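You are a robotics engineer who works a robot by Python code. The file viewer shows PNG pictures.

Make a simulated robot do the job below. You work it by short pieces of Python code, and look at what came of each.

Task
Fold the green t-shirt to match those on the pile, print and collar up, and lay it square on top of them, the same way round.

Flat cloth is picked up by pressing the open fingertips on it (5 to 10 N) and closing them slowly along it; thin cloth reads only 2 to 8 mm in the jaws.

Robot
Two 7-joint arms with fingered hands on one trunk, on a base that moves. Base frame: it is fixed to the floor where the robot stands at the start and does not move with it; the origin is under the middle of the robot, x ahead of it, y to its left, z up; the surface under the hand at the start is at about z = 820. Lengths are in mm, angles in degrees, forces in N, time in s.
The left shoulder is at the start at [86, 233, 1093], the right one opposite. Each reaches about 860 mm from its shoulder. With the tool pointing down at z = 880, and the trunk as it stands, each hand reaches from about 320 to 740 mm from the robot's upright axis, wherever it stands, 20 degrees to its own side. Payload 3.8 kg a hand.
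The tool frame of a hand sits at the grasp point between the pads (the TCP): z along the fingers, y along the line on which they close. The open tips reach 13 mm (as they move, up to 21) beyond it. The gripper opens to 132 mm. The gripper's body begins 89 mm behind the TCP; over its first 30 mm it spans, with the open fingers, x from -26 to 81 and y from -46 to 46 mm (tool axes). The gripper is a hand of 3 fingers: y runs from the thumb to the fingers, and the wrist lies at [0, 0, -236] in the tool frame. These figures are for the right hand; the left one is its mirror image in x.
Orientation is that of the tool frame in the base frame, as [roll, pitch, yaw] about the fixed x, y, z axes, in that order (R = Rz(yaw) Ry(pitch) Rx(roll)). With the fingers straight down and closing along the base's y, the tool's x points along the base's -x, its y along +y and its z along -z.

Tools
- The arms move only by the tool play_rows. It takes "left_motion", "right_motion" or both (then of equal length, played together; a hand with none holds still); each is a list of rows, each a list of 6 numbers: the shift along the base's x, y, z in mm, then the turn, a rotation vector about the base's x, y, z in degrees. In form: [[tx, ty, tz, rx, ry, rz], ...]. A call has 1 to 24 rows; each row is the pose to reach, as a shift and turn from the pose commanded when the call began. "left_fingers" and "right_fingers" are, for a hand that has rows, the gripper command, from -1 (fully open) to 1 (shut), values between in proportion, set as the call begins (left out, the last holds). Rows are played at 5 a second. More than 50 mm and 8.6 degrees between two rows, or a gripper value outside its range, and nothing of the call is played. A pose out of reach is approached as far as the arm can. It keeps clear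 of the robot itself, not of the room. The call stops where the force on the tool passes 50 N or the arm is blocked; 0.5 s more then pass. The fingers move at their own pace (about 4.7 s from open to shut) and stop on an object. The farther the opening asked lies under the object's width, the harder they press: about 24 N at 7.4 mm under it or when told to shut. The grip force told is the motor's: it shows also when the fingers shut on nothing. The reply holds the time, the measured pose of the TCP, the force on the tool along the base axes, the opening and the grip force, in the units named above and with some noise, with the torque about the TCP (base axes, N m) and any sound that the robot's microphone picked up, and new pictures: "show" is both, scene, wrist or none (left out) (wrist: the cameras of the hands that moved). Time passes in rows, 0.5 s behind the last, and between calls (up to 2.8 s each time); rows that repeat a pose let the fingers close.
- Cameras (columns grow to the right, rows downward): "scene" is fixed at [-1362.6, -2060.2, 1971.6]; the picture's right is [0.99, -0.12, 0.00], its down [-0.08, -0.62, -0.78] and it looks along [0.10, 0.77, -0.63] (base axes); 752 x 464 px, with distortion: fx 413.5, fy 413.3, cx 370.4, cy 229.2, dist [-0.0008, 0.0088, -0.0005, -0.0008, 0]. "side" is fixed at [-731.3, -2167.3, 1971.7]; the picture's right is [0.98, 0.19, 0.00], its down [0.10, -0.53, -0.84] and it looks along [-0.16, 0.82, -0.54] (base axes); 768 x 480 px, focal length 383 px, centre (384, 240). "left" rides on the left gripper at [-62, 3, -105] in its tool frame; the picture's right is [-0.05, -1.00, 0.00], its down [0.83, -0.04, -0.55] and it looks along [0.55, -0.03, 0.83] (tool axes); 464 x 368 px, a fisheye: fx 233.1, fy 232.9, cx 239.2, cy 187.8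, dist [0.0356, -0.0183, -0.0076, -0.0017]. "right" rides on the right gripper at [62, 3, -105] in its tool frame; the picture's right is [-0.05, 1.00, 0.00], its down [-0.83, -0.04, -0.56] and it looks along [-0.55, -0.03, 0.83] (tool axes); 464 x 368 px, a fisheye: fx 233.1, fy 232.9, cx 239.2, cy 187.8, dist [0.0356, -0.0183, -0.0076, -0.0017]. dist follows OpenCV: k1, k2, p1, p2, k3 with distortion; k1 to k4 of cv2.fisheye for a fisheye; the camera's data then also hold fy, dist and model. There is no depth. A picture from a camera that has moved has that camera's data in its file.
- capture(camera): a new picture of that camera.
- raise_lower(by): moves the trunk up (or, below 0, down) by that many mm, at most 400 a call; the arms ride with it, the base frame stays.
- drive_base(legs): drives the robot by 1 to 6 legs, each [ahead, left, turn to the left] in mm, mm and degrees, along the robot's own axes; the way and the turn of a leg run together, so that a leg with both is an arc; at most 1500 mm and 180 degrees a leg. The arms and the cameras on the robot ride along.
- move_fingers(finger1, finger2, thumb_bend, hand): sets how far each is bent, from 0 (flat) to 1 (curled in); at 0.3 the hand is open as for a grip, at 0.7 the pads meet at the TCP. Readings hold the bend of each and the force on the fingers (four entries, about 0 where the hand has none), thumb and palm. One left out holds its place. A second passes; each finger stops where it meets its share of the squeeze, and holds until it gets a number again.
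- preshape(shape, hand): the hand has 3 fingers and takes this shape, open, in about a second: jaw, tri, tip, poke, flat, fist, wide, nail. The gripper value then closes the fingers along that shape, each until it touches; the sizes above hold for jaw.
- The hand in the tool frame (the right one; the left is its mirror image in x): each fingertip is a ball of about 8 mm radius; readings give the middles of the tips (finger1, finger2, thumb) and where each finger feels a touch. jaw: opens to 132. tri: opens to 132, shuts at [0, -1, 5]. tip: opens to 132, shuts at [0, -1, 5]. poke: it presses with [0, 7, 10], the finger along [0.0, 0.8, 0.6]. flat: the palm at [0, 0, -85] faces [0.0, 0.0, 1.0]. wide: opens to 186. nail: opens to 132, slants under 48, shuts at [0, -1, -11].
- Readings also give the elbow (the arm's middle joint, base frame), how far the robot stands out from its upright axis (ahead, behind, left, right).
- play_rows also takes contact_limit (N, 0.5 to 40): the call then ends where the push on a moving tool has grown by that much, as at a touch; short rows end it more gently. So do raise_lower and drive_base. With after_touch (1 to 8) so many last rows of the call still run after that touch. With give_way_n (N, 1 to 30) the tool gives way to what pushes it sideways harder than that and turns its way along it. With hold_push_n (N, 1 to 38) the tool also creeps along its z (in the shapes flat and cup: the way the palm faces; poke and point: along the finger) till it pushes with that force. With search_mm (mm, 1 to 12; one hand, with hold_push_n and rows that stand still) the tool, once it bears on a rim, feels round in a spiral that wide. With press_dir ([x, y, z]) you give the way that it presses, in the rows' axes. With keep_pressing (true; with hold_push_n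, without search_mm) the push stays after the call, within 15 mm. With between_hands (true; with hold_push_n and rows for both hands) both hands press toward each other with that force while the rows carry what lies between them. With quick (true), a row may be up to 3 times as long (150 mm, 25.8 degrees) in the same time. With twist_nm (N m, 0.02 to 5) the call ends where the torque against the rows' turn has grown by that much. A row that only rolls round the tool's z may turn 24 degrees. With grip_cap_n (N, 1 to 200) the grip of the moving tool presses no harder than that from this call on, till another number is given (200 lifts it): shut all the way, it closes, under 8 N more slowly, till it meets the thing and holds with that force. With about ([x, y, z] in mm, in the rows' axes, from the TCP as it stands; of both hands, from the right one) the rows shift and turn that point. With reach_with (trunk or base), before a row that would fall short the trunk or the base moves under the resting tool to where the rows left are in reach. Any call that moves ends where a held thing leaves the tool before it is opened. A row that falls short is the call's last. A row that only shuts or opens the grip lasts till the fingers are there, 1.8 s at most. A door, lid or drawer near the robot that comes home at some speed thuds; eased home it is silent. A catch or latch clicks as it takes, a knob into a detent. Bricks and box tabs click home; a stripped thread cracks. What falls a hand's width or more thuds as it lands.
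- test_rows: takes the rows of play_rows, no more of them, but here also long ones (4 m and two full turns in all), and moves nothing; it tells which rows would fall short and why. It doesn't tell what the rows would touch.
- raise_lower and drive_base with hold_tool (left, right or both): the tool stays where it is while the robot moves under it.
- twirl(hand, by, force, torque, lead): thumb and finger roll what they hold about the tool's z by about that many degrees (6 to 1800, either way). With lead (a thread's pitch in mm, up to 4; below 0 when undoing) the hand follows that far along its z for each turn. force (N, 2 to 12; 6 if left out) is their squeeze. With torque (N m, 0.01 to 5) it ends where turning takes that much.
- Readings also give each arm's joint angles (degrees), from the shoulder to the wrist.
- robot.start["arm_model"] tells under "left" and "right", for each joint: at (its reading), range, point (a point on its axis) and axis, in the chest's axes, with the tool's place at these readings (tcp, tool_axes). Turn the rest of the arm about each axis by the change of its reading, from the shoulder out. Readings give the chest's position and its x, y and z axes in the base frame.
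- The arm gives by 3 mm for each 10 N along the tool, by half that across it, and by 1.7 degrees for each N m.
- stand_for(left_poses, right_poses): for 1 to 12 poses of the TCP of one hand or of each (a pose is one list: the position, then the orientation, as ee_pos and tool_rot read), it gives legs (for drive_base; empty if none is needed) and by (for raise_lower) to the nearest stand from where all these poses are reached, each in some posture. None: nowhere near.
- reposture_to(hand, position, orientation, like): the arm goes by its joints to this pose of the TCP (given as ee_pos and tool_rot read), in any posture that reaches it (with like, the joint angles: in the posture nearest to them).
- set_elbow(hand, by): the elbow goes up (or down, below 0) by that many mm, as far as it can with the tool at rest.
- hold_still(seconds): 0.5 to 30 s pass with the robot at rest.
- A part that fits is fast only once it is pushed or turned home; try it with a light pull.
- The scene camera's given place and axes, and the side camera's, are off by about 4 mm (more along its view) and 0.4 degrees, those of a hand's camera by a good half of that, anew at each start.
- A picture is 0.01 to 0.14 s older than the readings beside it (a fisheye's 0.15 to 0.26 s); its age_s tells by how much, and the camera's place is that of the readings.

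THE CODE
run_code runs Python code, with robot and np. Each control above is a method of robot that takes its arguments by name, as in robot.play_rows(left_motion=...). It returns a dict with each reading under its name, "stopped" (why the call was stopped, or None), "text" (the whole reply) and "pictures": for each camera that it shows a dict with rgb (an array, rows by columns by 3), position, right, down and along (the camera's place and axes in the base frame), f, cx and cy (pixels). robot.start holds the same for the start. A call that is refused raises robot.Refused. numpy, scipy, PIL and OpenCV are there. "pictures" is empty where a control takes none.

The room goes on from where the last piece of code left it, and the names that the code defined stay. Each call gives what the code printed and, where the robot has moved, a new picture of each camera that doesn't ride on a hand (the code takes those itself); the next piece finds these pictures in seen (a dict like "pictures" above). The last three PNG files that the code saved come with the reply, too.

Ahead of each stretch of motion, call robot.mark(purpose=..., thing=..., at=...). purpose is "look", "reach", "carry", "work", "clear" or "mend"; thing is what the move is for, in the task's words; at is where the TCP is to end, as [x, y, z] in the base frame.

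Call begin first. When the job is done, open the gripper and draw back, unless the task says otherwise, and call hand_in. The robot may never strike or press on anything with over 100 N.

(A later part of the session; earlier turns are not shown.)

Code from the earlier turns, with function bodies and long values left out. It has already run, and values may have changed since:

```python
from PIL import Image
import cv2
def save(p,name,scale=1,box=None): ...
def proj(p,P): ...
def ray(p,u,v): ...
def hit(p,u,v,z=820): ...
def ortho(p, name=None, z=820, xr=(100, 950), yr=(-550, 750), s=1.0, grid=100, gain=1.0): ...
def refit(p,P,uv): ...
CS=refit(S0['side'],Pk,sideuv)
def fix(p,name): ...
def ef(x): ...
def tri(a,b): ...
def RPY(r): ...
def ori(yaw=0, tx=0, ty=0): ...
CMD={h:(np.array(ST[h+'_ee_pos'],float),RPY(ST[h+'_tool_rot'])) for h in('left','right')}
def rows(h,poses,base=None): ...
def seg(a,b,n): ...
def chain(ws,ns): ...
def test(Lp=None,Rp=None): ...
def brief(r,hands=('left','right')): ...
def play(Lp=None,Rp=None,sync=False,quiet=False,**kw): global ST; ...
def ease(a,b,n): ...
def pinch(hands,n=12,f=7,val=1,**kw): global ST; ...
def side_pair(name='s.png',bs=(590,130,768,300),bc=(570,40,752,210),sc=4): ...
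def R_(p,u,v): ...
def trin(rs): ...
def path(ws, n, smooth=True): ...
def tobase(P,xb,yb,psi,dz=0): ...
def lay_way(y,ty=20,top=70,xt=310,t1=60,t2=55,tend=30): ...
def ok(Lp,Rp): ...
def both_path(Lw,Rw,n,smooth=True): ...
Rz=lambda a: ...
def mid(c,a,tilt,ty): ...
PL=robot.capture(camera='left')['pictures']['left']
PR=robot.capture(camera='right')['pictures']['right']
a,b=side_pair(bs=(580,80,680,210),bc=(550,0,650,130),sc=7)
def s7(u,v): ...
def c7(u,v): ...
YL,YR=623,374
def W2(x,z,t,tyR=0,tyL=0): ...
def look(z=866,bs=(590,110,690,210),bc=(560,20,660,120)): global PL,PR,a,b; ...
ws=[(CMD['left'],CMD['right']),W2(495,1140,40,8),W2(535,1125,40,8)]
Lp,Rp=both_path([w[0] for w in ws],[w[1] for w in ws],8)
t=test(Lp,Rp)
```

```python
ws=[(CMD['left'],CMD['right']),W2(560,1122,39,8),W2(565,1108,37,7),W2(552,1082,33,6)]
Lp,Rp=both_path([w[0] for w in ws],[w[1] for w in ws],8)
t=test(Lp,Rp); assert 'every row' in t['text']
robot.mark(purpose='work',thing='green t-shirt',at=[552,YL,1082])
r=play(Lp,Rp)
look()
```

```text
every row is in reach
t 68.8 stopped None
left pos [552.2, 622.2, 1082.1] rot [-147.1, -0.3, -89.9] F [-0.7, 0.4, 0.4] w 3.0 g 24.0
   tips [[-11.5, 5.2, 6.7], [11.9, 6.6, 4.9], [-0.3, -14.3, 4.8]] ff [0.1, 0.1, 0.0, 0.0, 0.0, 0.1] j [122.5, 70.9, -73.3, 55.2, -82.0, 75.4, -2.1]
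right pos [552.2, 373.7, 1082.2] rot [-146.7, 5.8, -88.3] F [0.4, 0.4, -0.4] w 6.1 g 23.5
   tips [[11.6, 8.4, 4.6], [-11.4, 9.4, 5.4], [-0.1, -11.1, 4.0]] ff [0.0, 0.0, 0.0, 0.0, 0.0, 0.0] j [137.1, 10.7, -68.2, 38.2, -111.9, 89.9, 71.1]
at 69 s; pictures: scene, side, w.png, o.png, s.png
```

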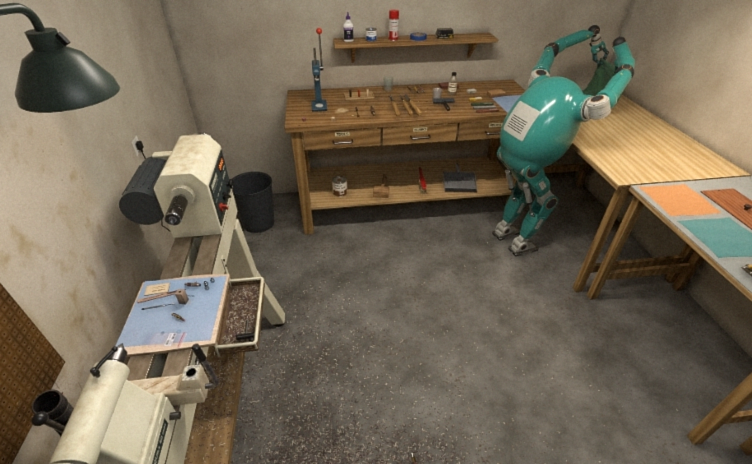

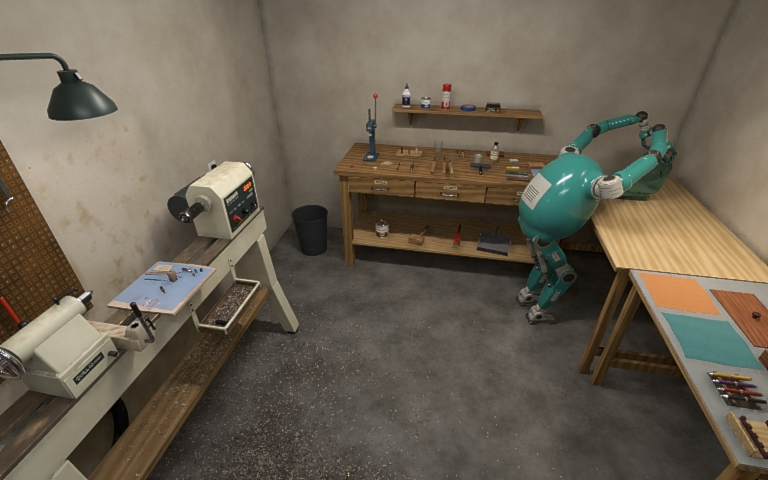

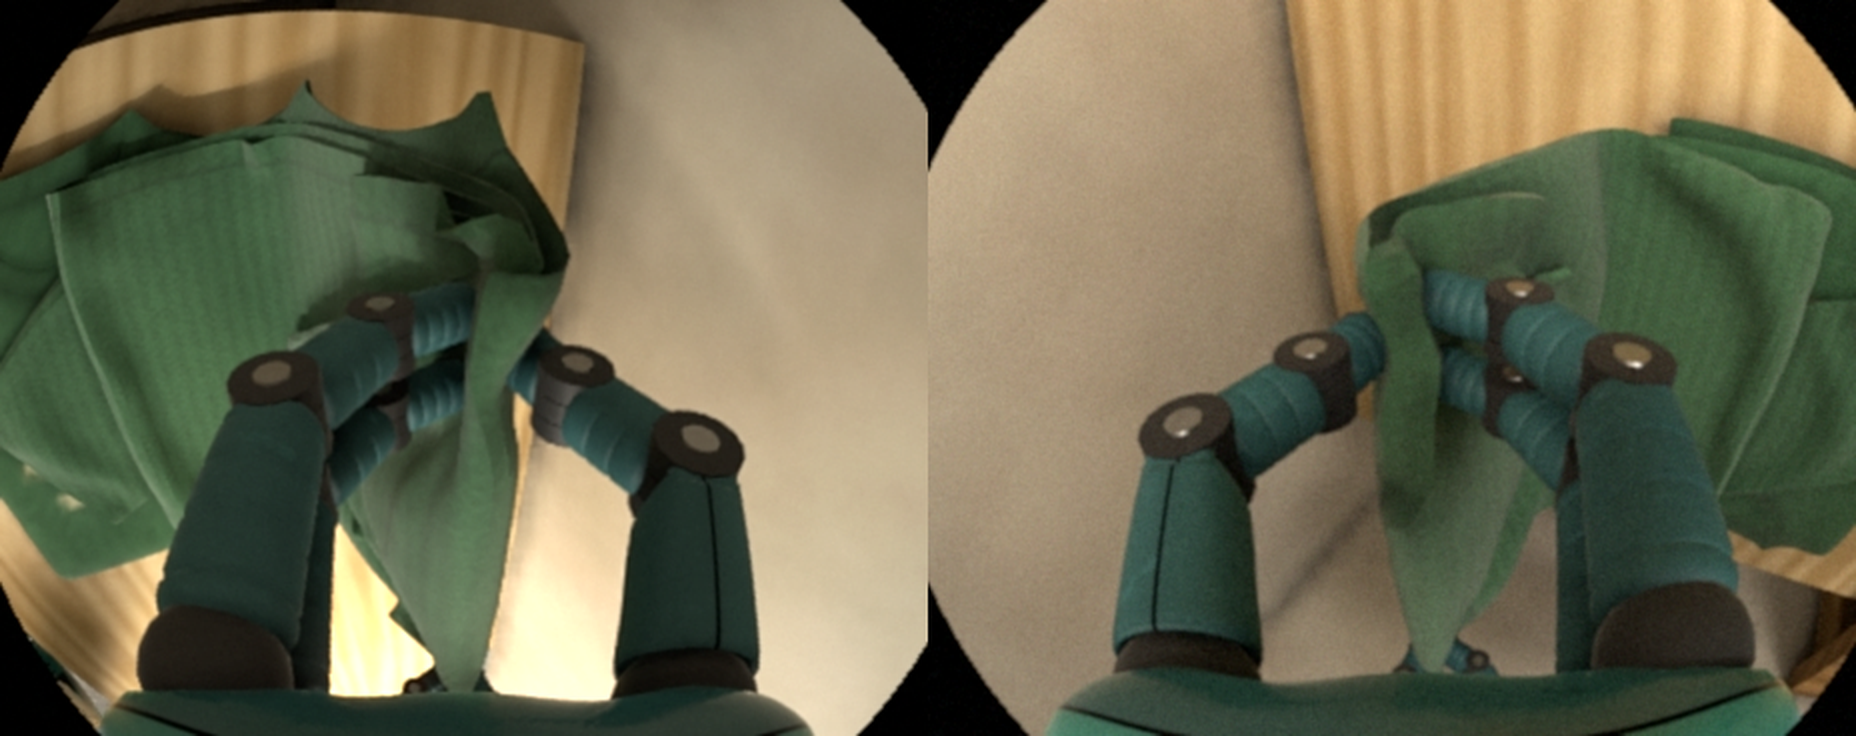

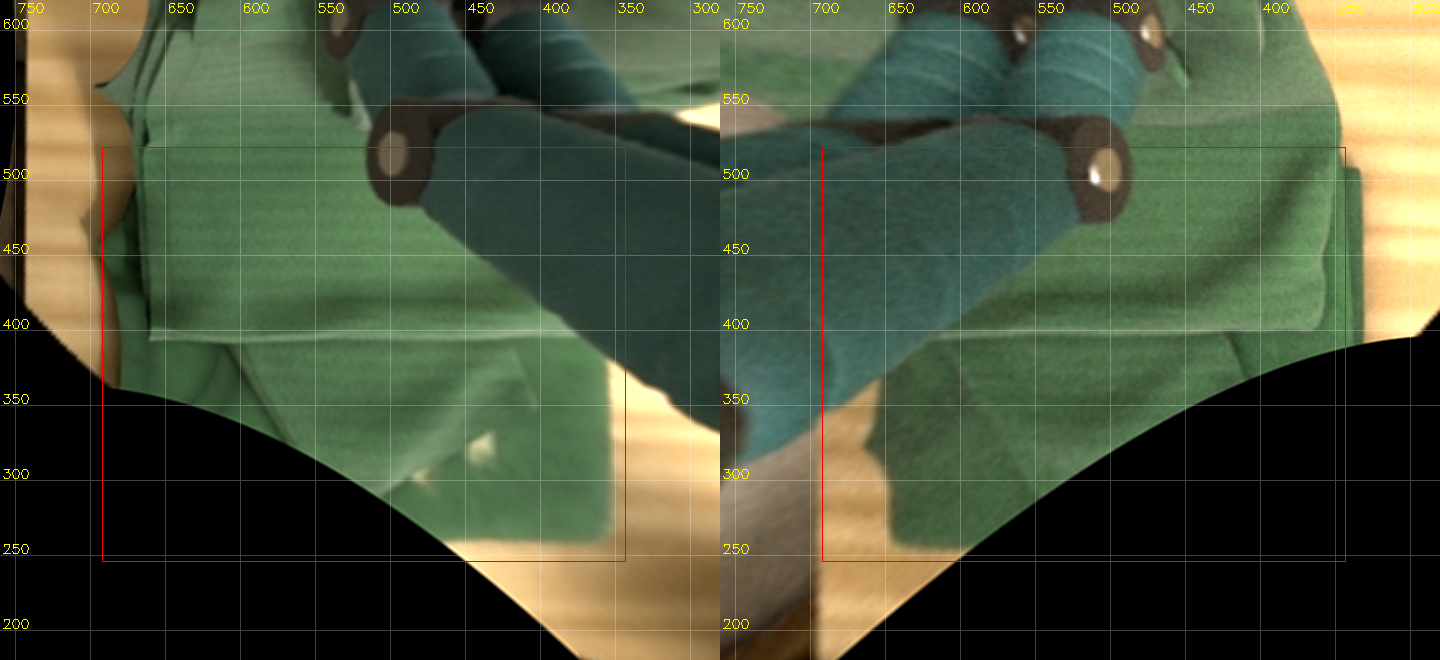

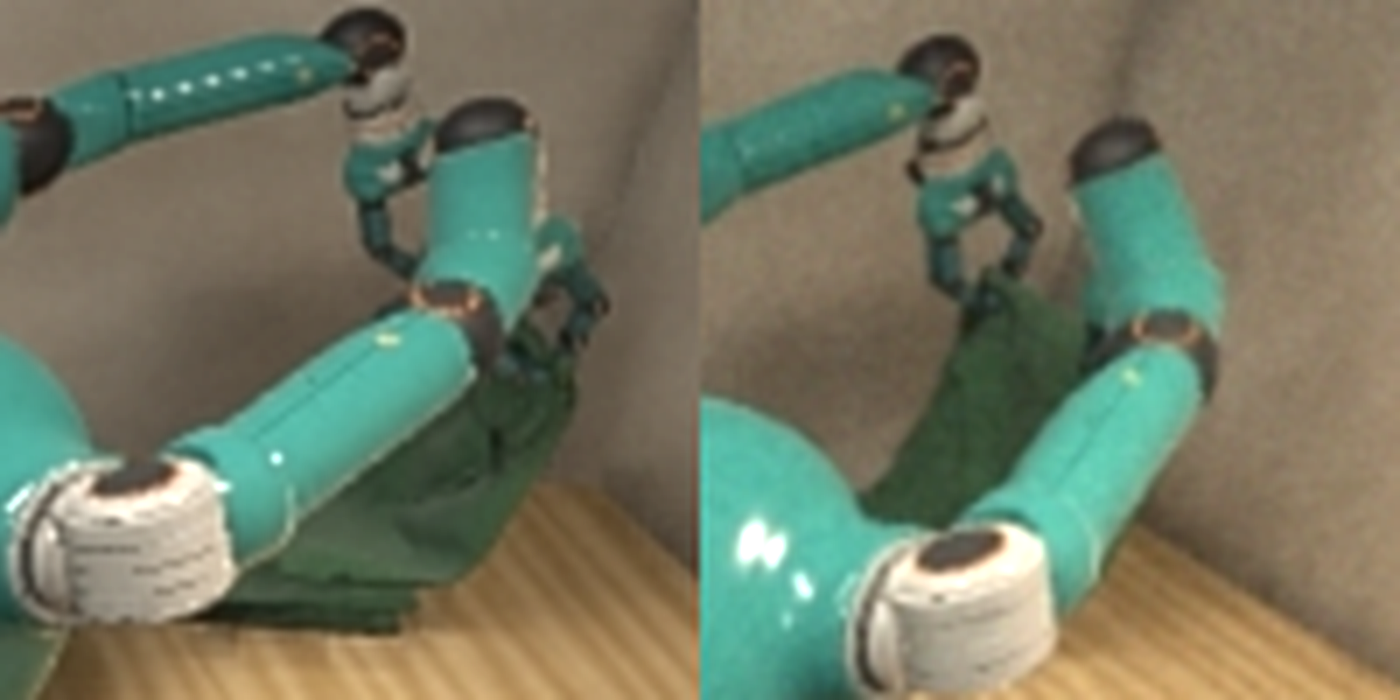

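```python
ws=[(CMD['left'],CMD['right']),W2(563,1115,38,7),W2(574,1143,42,8),W2(572,1120,40,8),W2(556,1084,34,6)]
Lp,Rp=both_path([w[0] for w in ws[:3]],[w[1] for w in ws[:3]],6)
L2,R2=both_path([w[0] for w in ws[2:]],[w[1] for w in ws[2:]],6)
Lp+=[Lp[-1]]+L2; Rp+=[Rp[-1]]+R2
t=test(Lp,Rp); assert 'every row' in t['text']
robot.mark(purpose='work',thing='green t-shirt',at=[556,YL,1084])
r=play(Lp,Rp)
look(z=870)
```

```text
every row is in reach
t 72.4 stopped None
left pos [555.6, 623.2, 1083.6] rot [-146.0, -0.2, -90.1] F [-0.5, 0.4, 0.3] w 3.0 g 24.8
   tips [[-11.5, 5.2, 6.7], [12.2, 5.8, 3.8], [-0.3, -14.3, 4.8]] ff [0.0, 0.1, 0.1, 0.0, 0.0, 0.0] j [121.7, 70.8, -71.9, 55.1, -82.6, 74.7, -2.4]
right pos [555.9, 373.9, 1083.8] rot [-145.9, 5.7, -88.1] F [0.1, 0.5, -0.4] w 6.1 g 24.3
   tips [[11.6, 8.4, 4.6], [-11.4, 9.4, 5.4], [-0.1, -11.1, 4.0]] ff [0.1, 0.0, 0.0, 0.0, 0.1, 0.0] j [137.4, 10.6, -68.9, 37.7, -111.9, 89.1, 70.7]
at 73 s; pictures: scene, side, w.png, o.png, s.png
```

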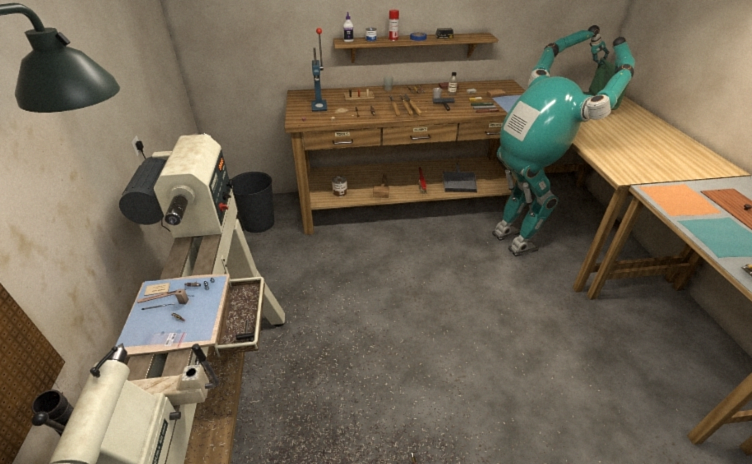

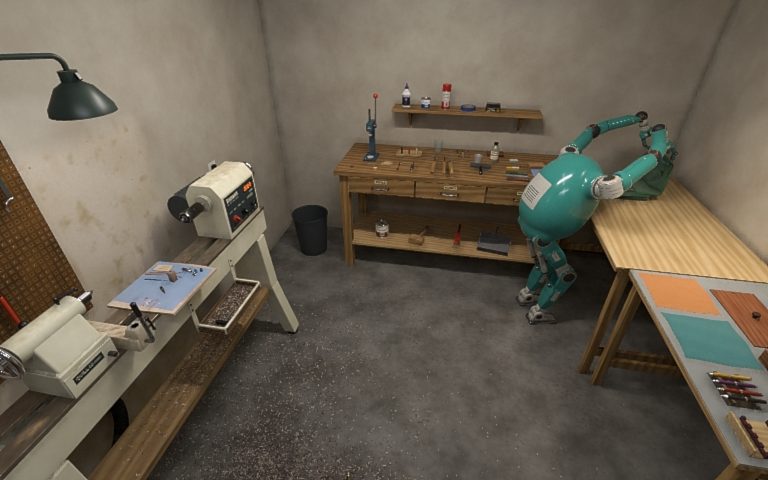

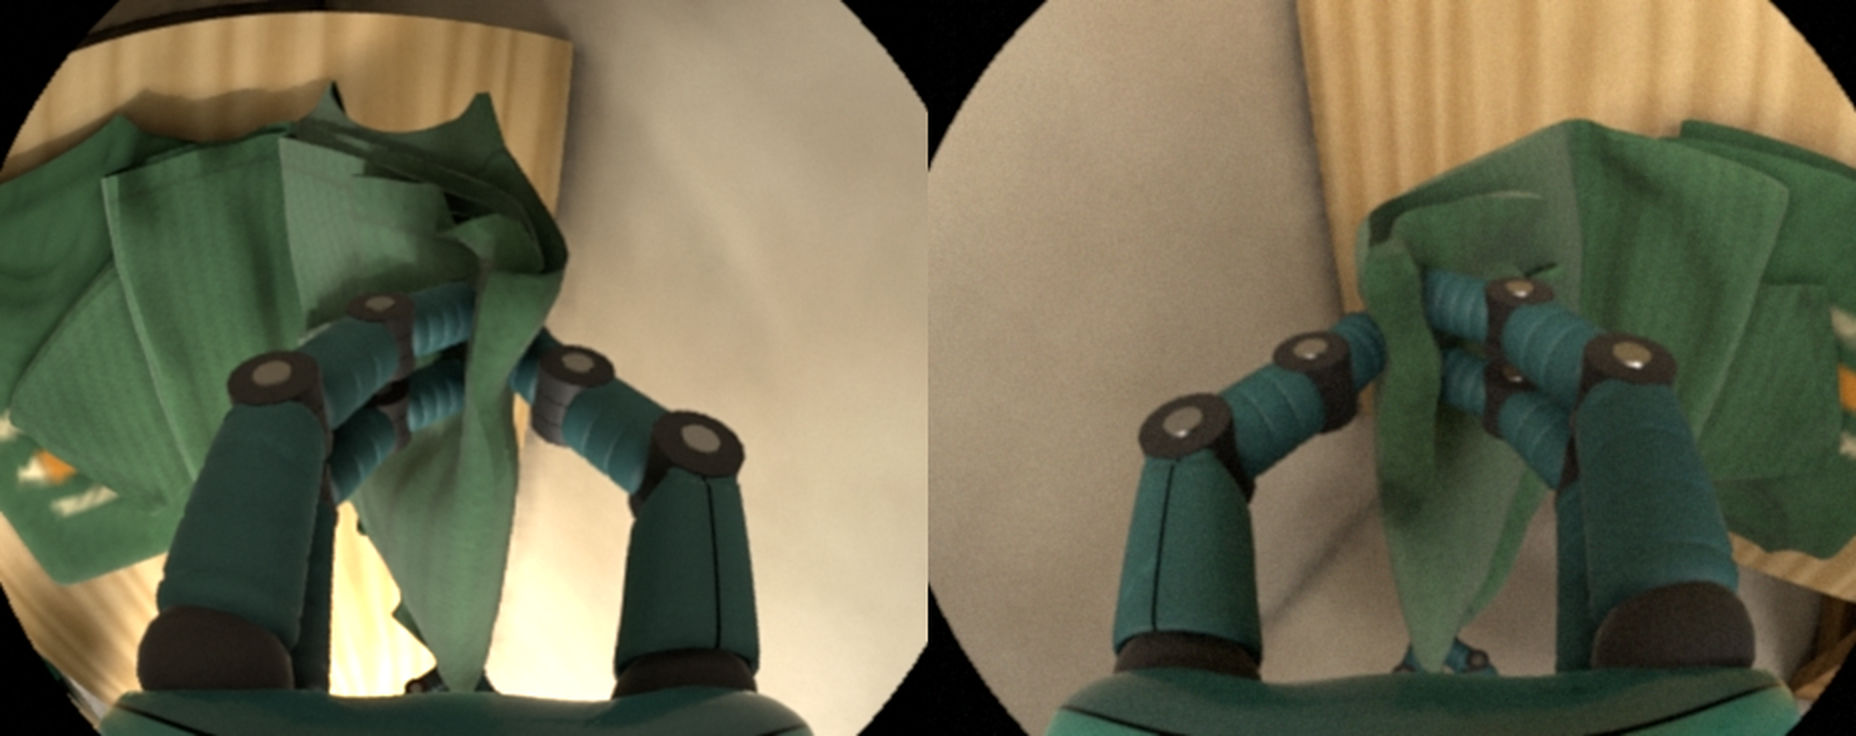

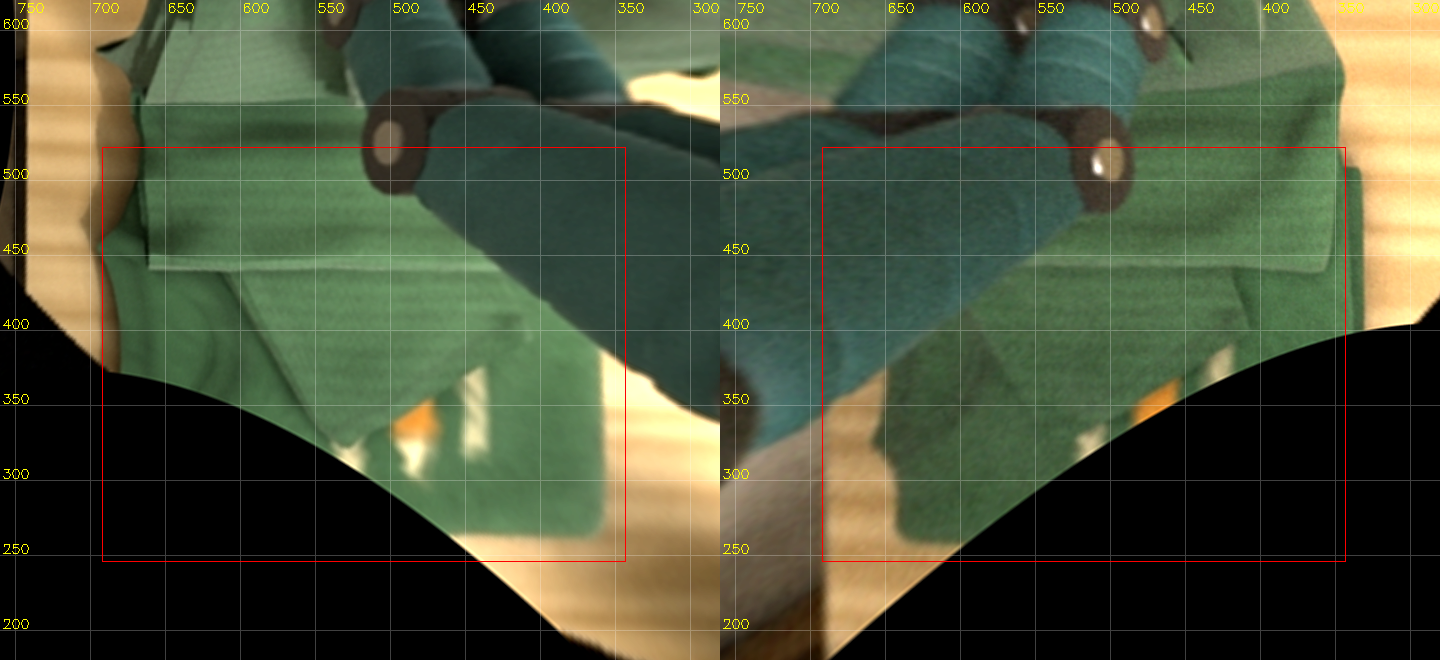

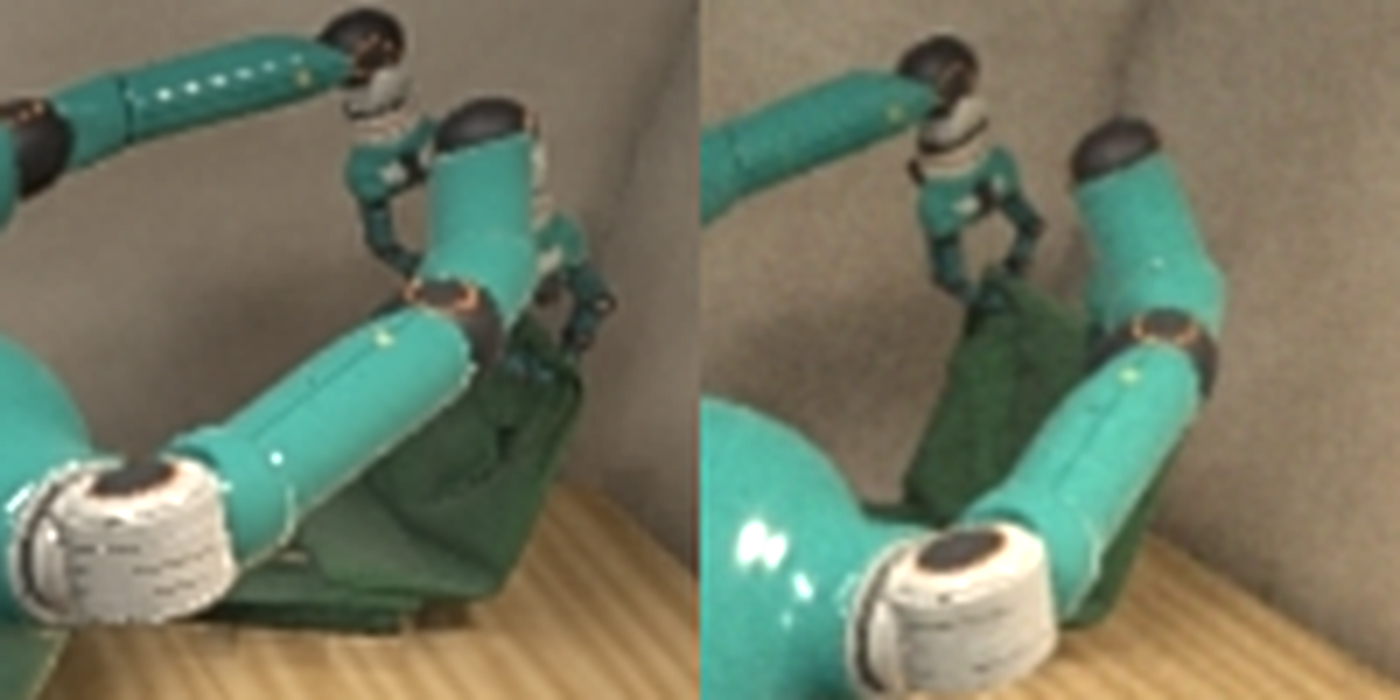

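```python
ws=[(CMD['left'],CMD['right']),W2(505,1084,34,6),W2(470,1055,34,5),W2(372,958,35,2),W2(312,903,35,0),W2(274,892,35,0)]
Lp,Rp=both_path([w[0] for w in ws],[w[1] for w in ws],24)
t=test(Lp,Rp); assert 'every row' in t['text']
robot.mark(purpose='work',thing='green t-shirt',at=[274,YL,892])
r=play(Lp,Rp)
look(z=885)
```

```text
every row is in reach
t 78.2 stopped None
left pos [274.6, 622.4, 892.3] rot [-145.2, -0.3, -89.9] F [-0.3, 0.6, 0.9] w 3.0 g 24.3
   tips [[-11.5, 5.2, 6.7], [12.2, 5.8, 3.8], [-0.3, -14.3, 4.8]] ff [0.0, 0.0, 0.0, 0.0, 0.0, 0.1] j [98.1, 125.0, -88.1, 124.7, -83.5, 34.4, 7.9]
right pos [274.3, 373.2, 892.1] rot [-145.1, 0.0, -90.1] F [0.6, 0.2, -0.1] w 6.1 g 24.0
   tips [[11.6, 8.4, 4.6], [-11.4, 9.4, 5.4], [-0.1, -11.1, 4.0]] ff [0.0, 0.1, 0.1, 0.0, 0.1, 0.0] j [134.2, -0.3, -84.0, 85.3, -105.1, 99.3, 128.7]
at 79 s; pictures: scene, side, w.png, o.png, s.png
```

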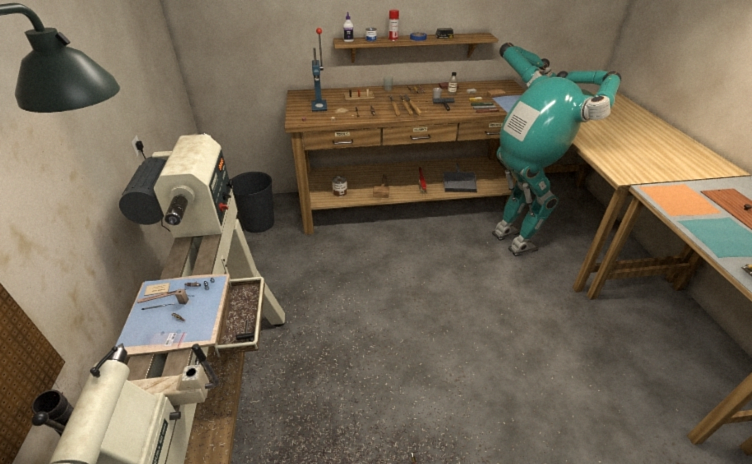

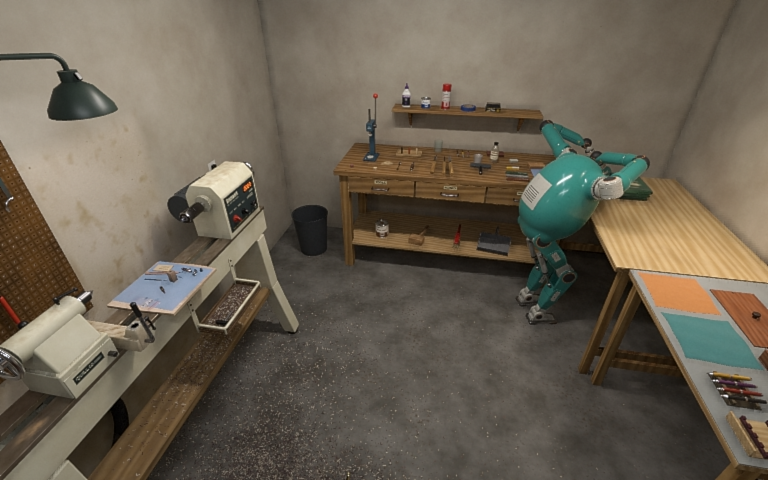

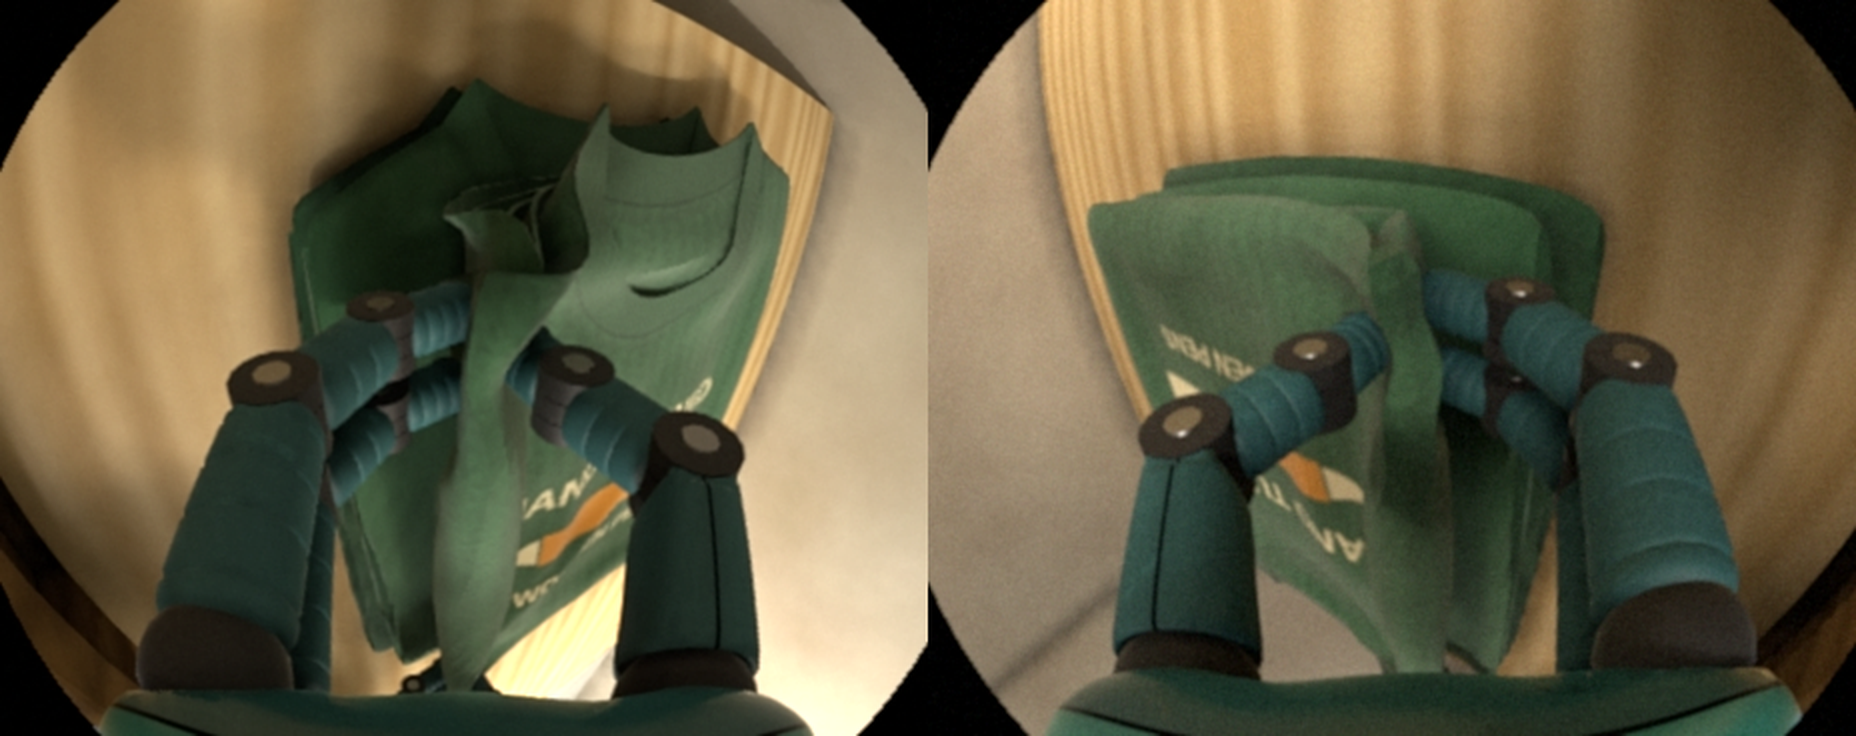

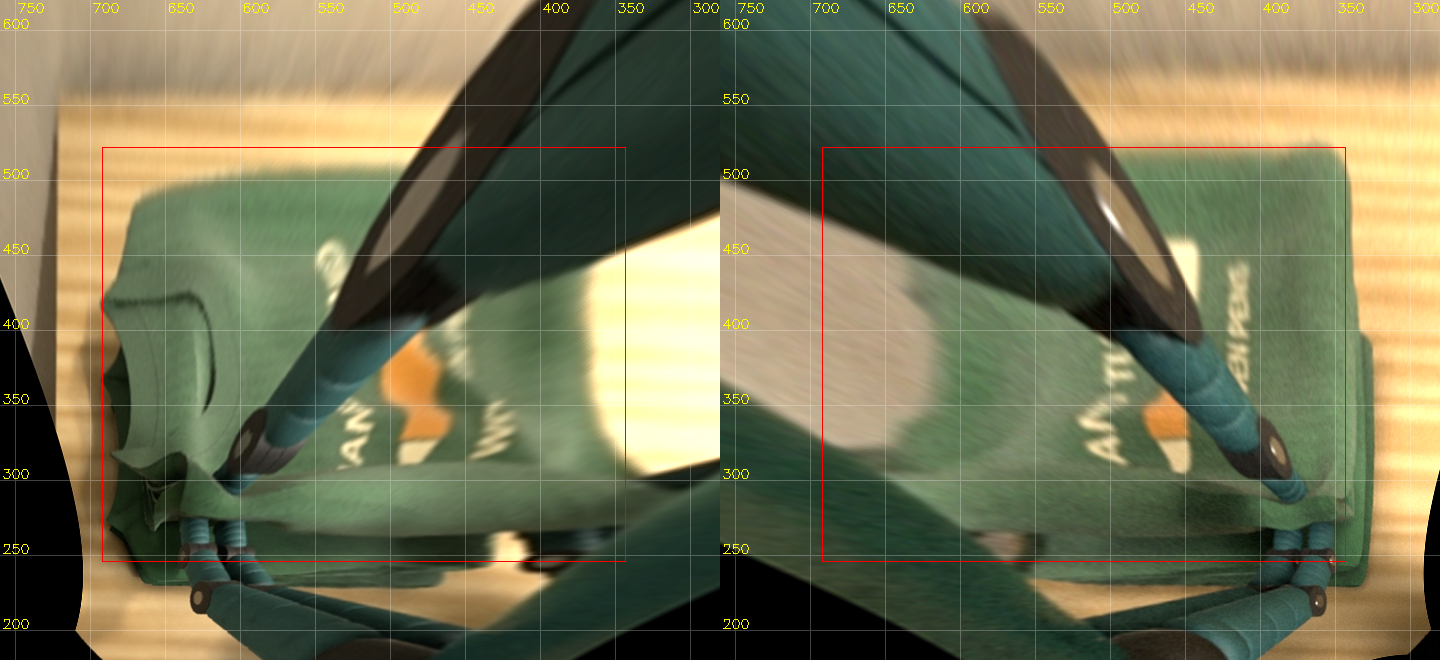

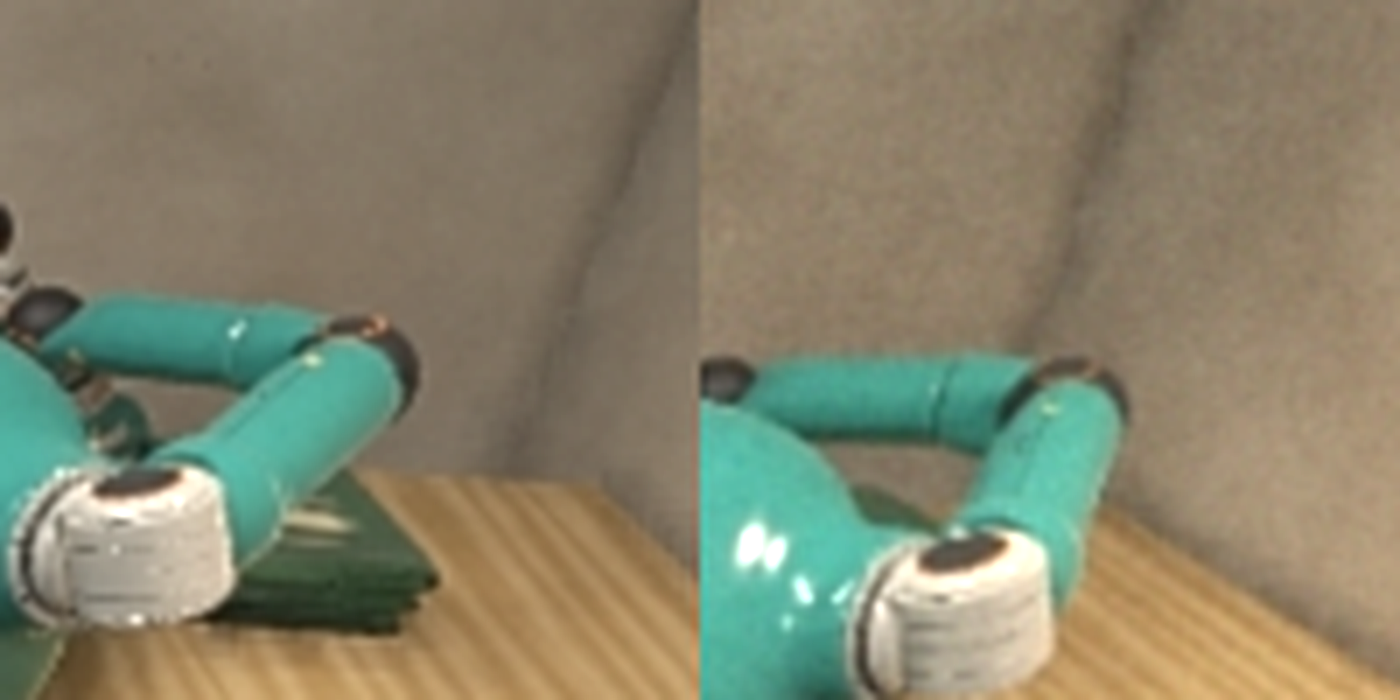

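```python
def s7b(u,v): return R_(CS,u/7+590-.5,v/7+110-.5)
print('far fold corner',trin([R_(PR,162/2,207/2),s7b(438,578)]))
print('pile corner',trin([R_(PR,222/2,190/2),s7b(418,603)]), hit(CS,418/7+589.5,603/7+109.5,850).round())
print('far collar corner',trin([R_(PL,790/2,180/2),s7b(345,470)]))
for z in (865,875,885): print(z,hit(CS,438/7+589.5,578/7+109.5,z).round(),hit(CS,395/7+589.5,520/7+109.5,z).round(),hit(PR,81,103.5,z).round(),hit(PL,395,90,z).round(),hit(PL,376,61,z).round(),hit(PL,303,51,z).round())
print('pen',trin([R_(PL,540/2,552/2),R_(PR,(1328-928)/2,485/2)]))
print('pile near', [hit(PL,300/2,260/2,852).round(),hit(PR,(1538-928)/2,260/2,852).round(),hit(PR,(1400-928)/2,182/2,852).round(), hit(PL,478/2,80/2,852).round()])
save(a,'a.png',14,(610,165,670,210))
Image.fromarray(np.clip(PL['rgb']*1.8,0,255).astype(np.uint8)).crop((120,20,430,200)).resize((1550,900),Image.LANCZOS).save('b.png')
Image.fromarray(np.clip(PR['rgb']*2.0,0,255).astype(np.uint8)).crop((60,60,370,240)).resize((1550,900),Image.LANCZOS).save('c.png')
```

```text
far fold corner (array([519.9, 344. , 883. ]), [2.5, 2.5])
pile corner (array([511.1, 346.6, 849.4]), [9.0, 9.0]) [523. 365. 850.]
far collar corner (array([556. , 664.5, 859.7]), [2.8, 2.7])
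865 [544. 391. 865.] [552. 523. 865.] [570. 349. 865.] [548. 666. 865.] [464. 695. 865.] [341. 688. 865.]
875 [532. 368. 875.] [540. 499. 875.] [537. 345. 875.] [518. 668. 875.] [441. 694. 875.] [330. 687. 875.]
885 [521. 345. 885.] [529. 475. 885.] [505. 342. 885.] [488. 669. 885.] [418. 693. 885.] [318. 687. 885.]
pen (array([333.3, 468.7, 880.1]), [1.0, 1.0])
pile near [array([240., 641., 852.]), array([254., 357., 852.]), array([301., 338., 852.]), array([297., 690., 852.])]
at 79 s; pictures: a.png, b.png, c.png
```

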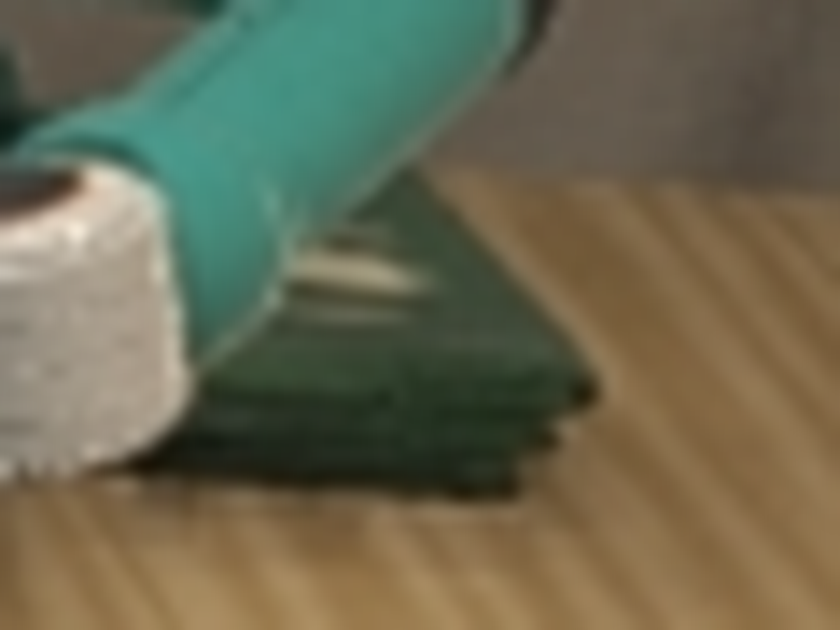

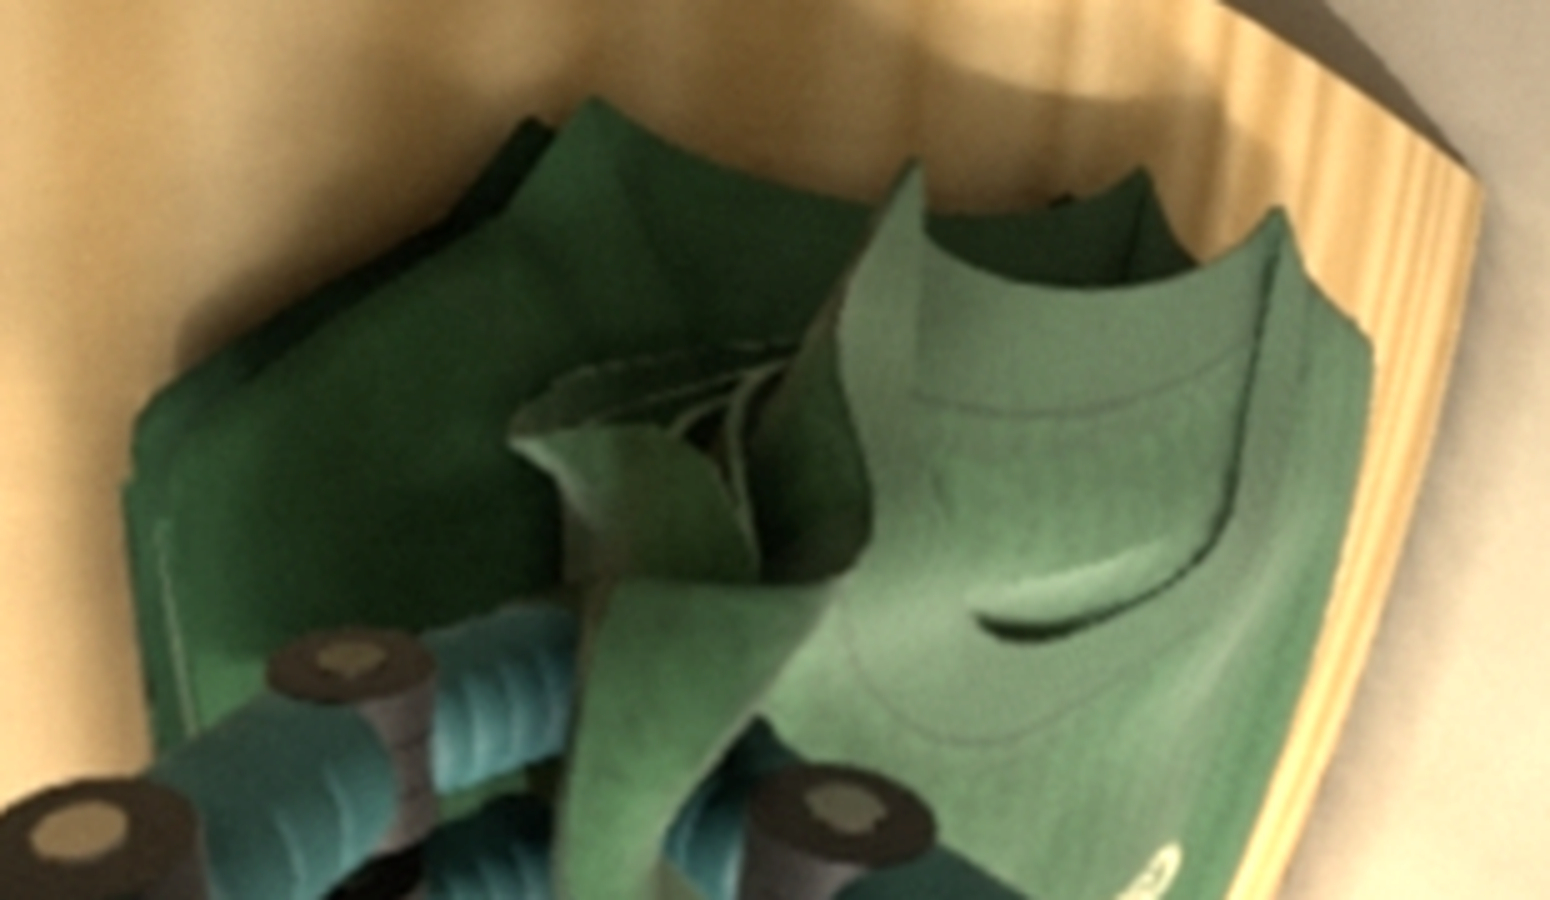

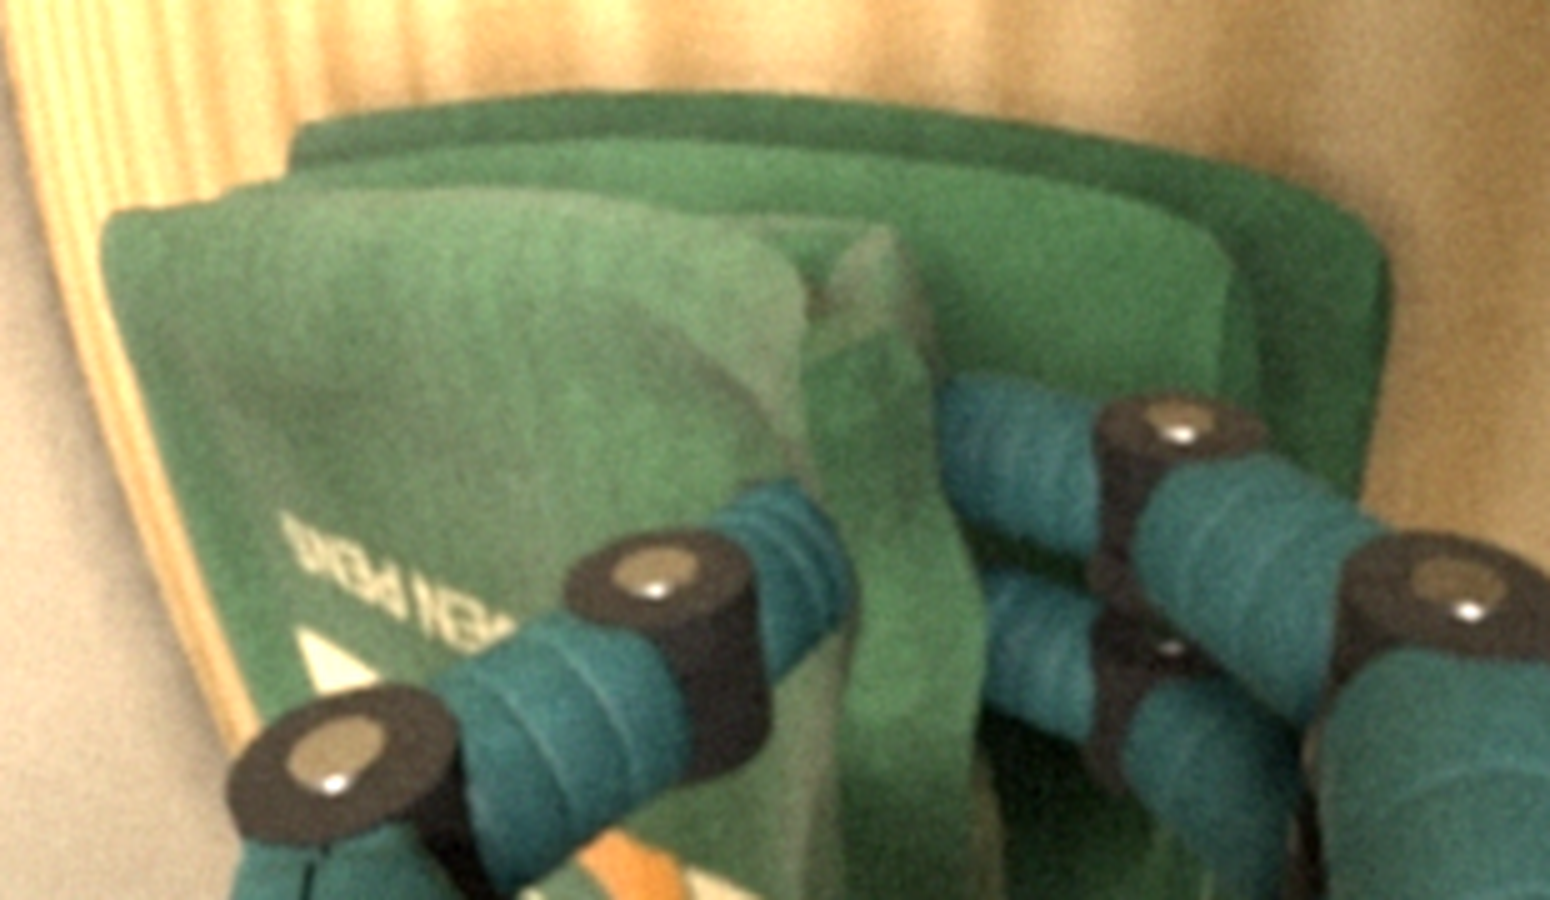

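```python
for tl in (44,40,36):
    ws=[(CMD['left'],CMD['right']),W2(259,885,tl,0)]
    Lp,Rp=both_path([w[0] for w in ws],[w[1] for w in ws],5)
    back=[W2(235,925,tl-4,0),W2(240,980,tl-14,0),W2(290,1080,12,0)]
    L2,R2=both_path([Lp[-1]]+[w[0] for w in back],[Rp[-1]]+[w[1] for w in back],14)
    res=ok(Lp+L2,Rp+R2); print(tl,res)
    if res=='OK': break
assert res=='OK'
robot.mark(purpose='carry',thing='green t-shirt',at=[259,YL,885])
r=play(Lp,Rp)
look(z=878)
```

```text
44 OK
t 79.9 stopped None
left pos [259.2, 622.5, 885.0] rot [-136.2, -0.2, -90.0] F [-0.5, 0.7, 1.0] w 3.0 g 24.0
   tips [[-12.3, 5.1, 4.8], [12.2, 5.8, 3.8], [-0.3, -14.3, 4.8]] ff [0.0, 0.1, 0.0, 0.1, 0.0, 0.0] j [95.7, 130.1, -95.7, 128.9, -88.0, 17.5, 6.4]
right pos [258.9, 374.0, 884.8] rot [-135.9, -0.1, -90.0] F [0.7, 0.1, 0.0] w 6.1 g 23.4
   tips [[11.6, 8.4, 4.6], [-11.4, 9.4, 5.4], [-0.1, -11.1, 4.0]] ff [0.0, 0.0, 0.1, 0.1, 0.0, 0.0] j [139.2, -6.2, -90.3, 85.3, -105.5, 99.5, 135.5]
at 80 s; pictures: scene, side, w.png, o.png, s.png
```

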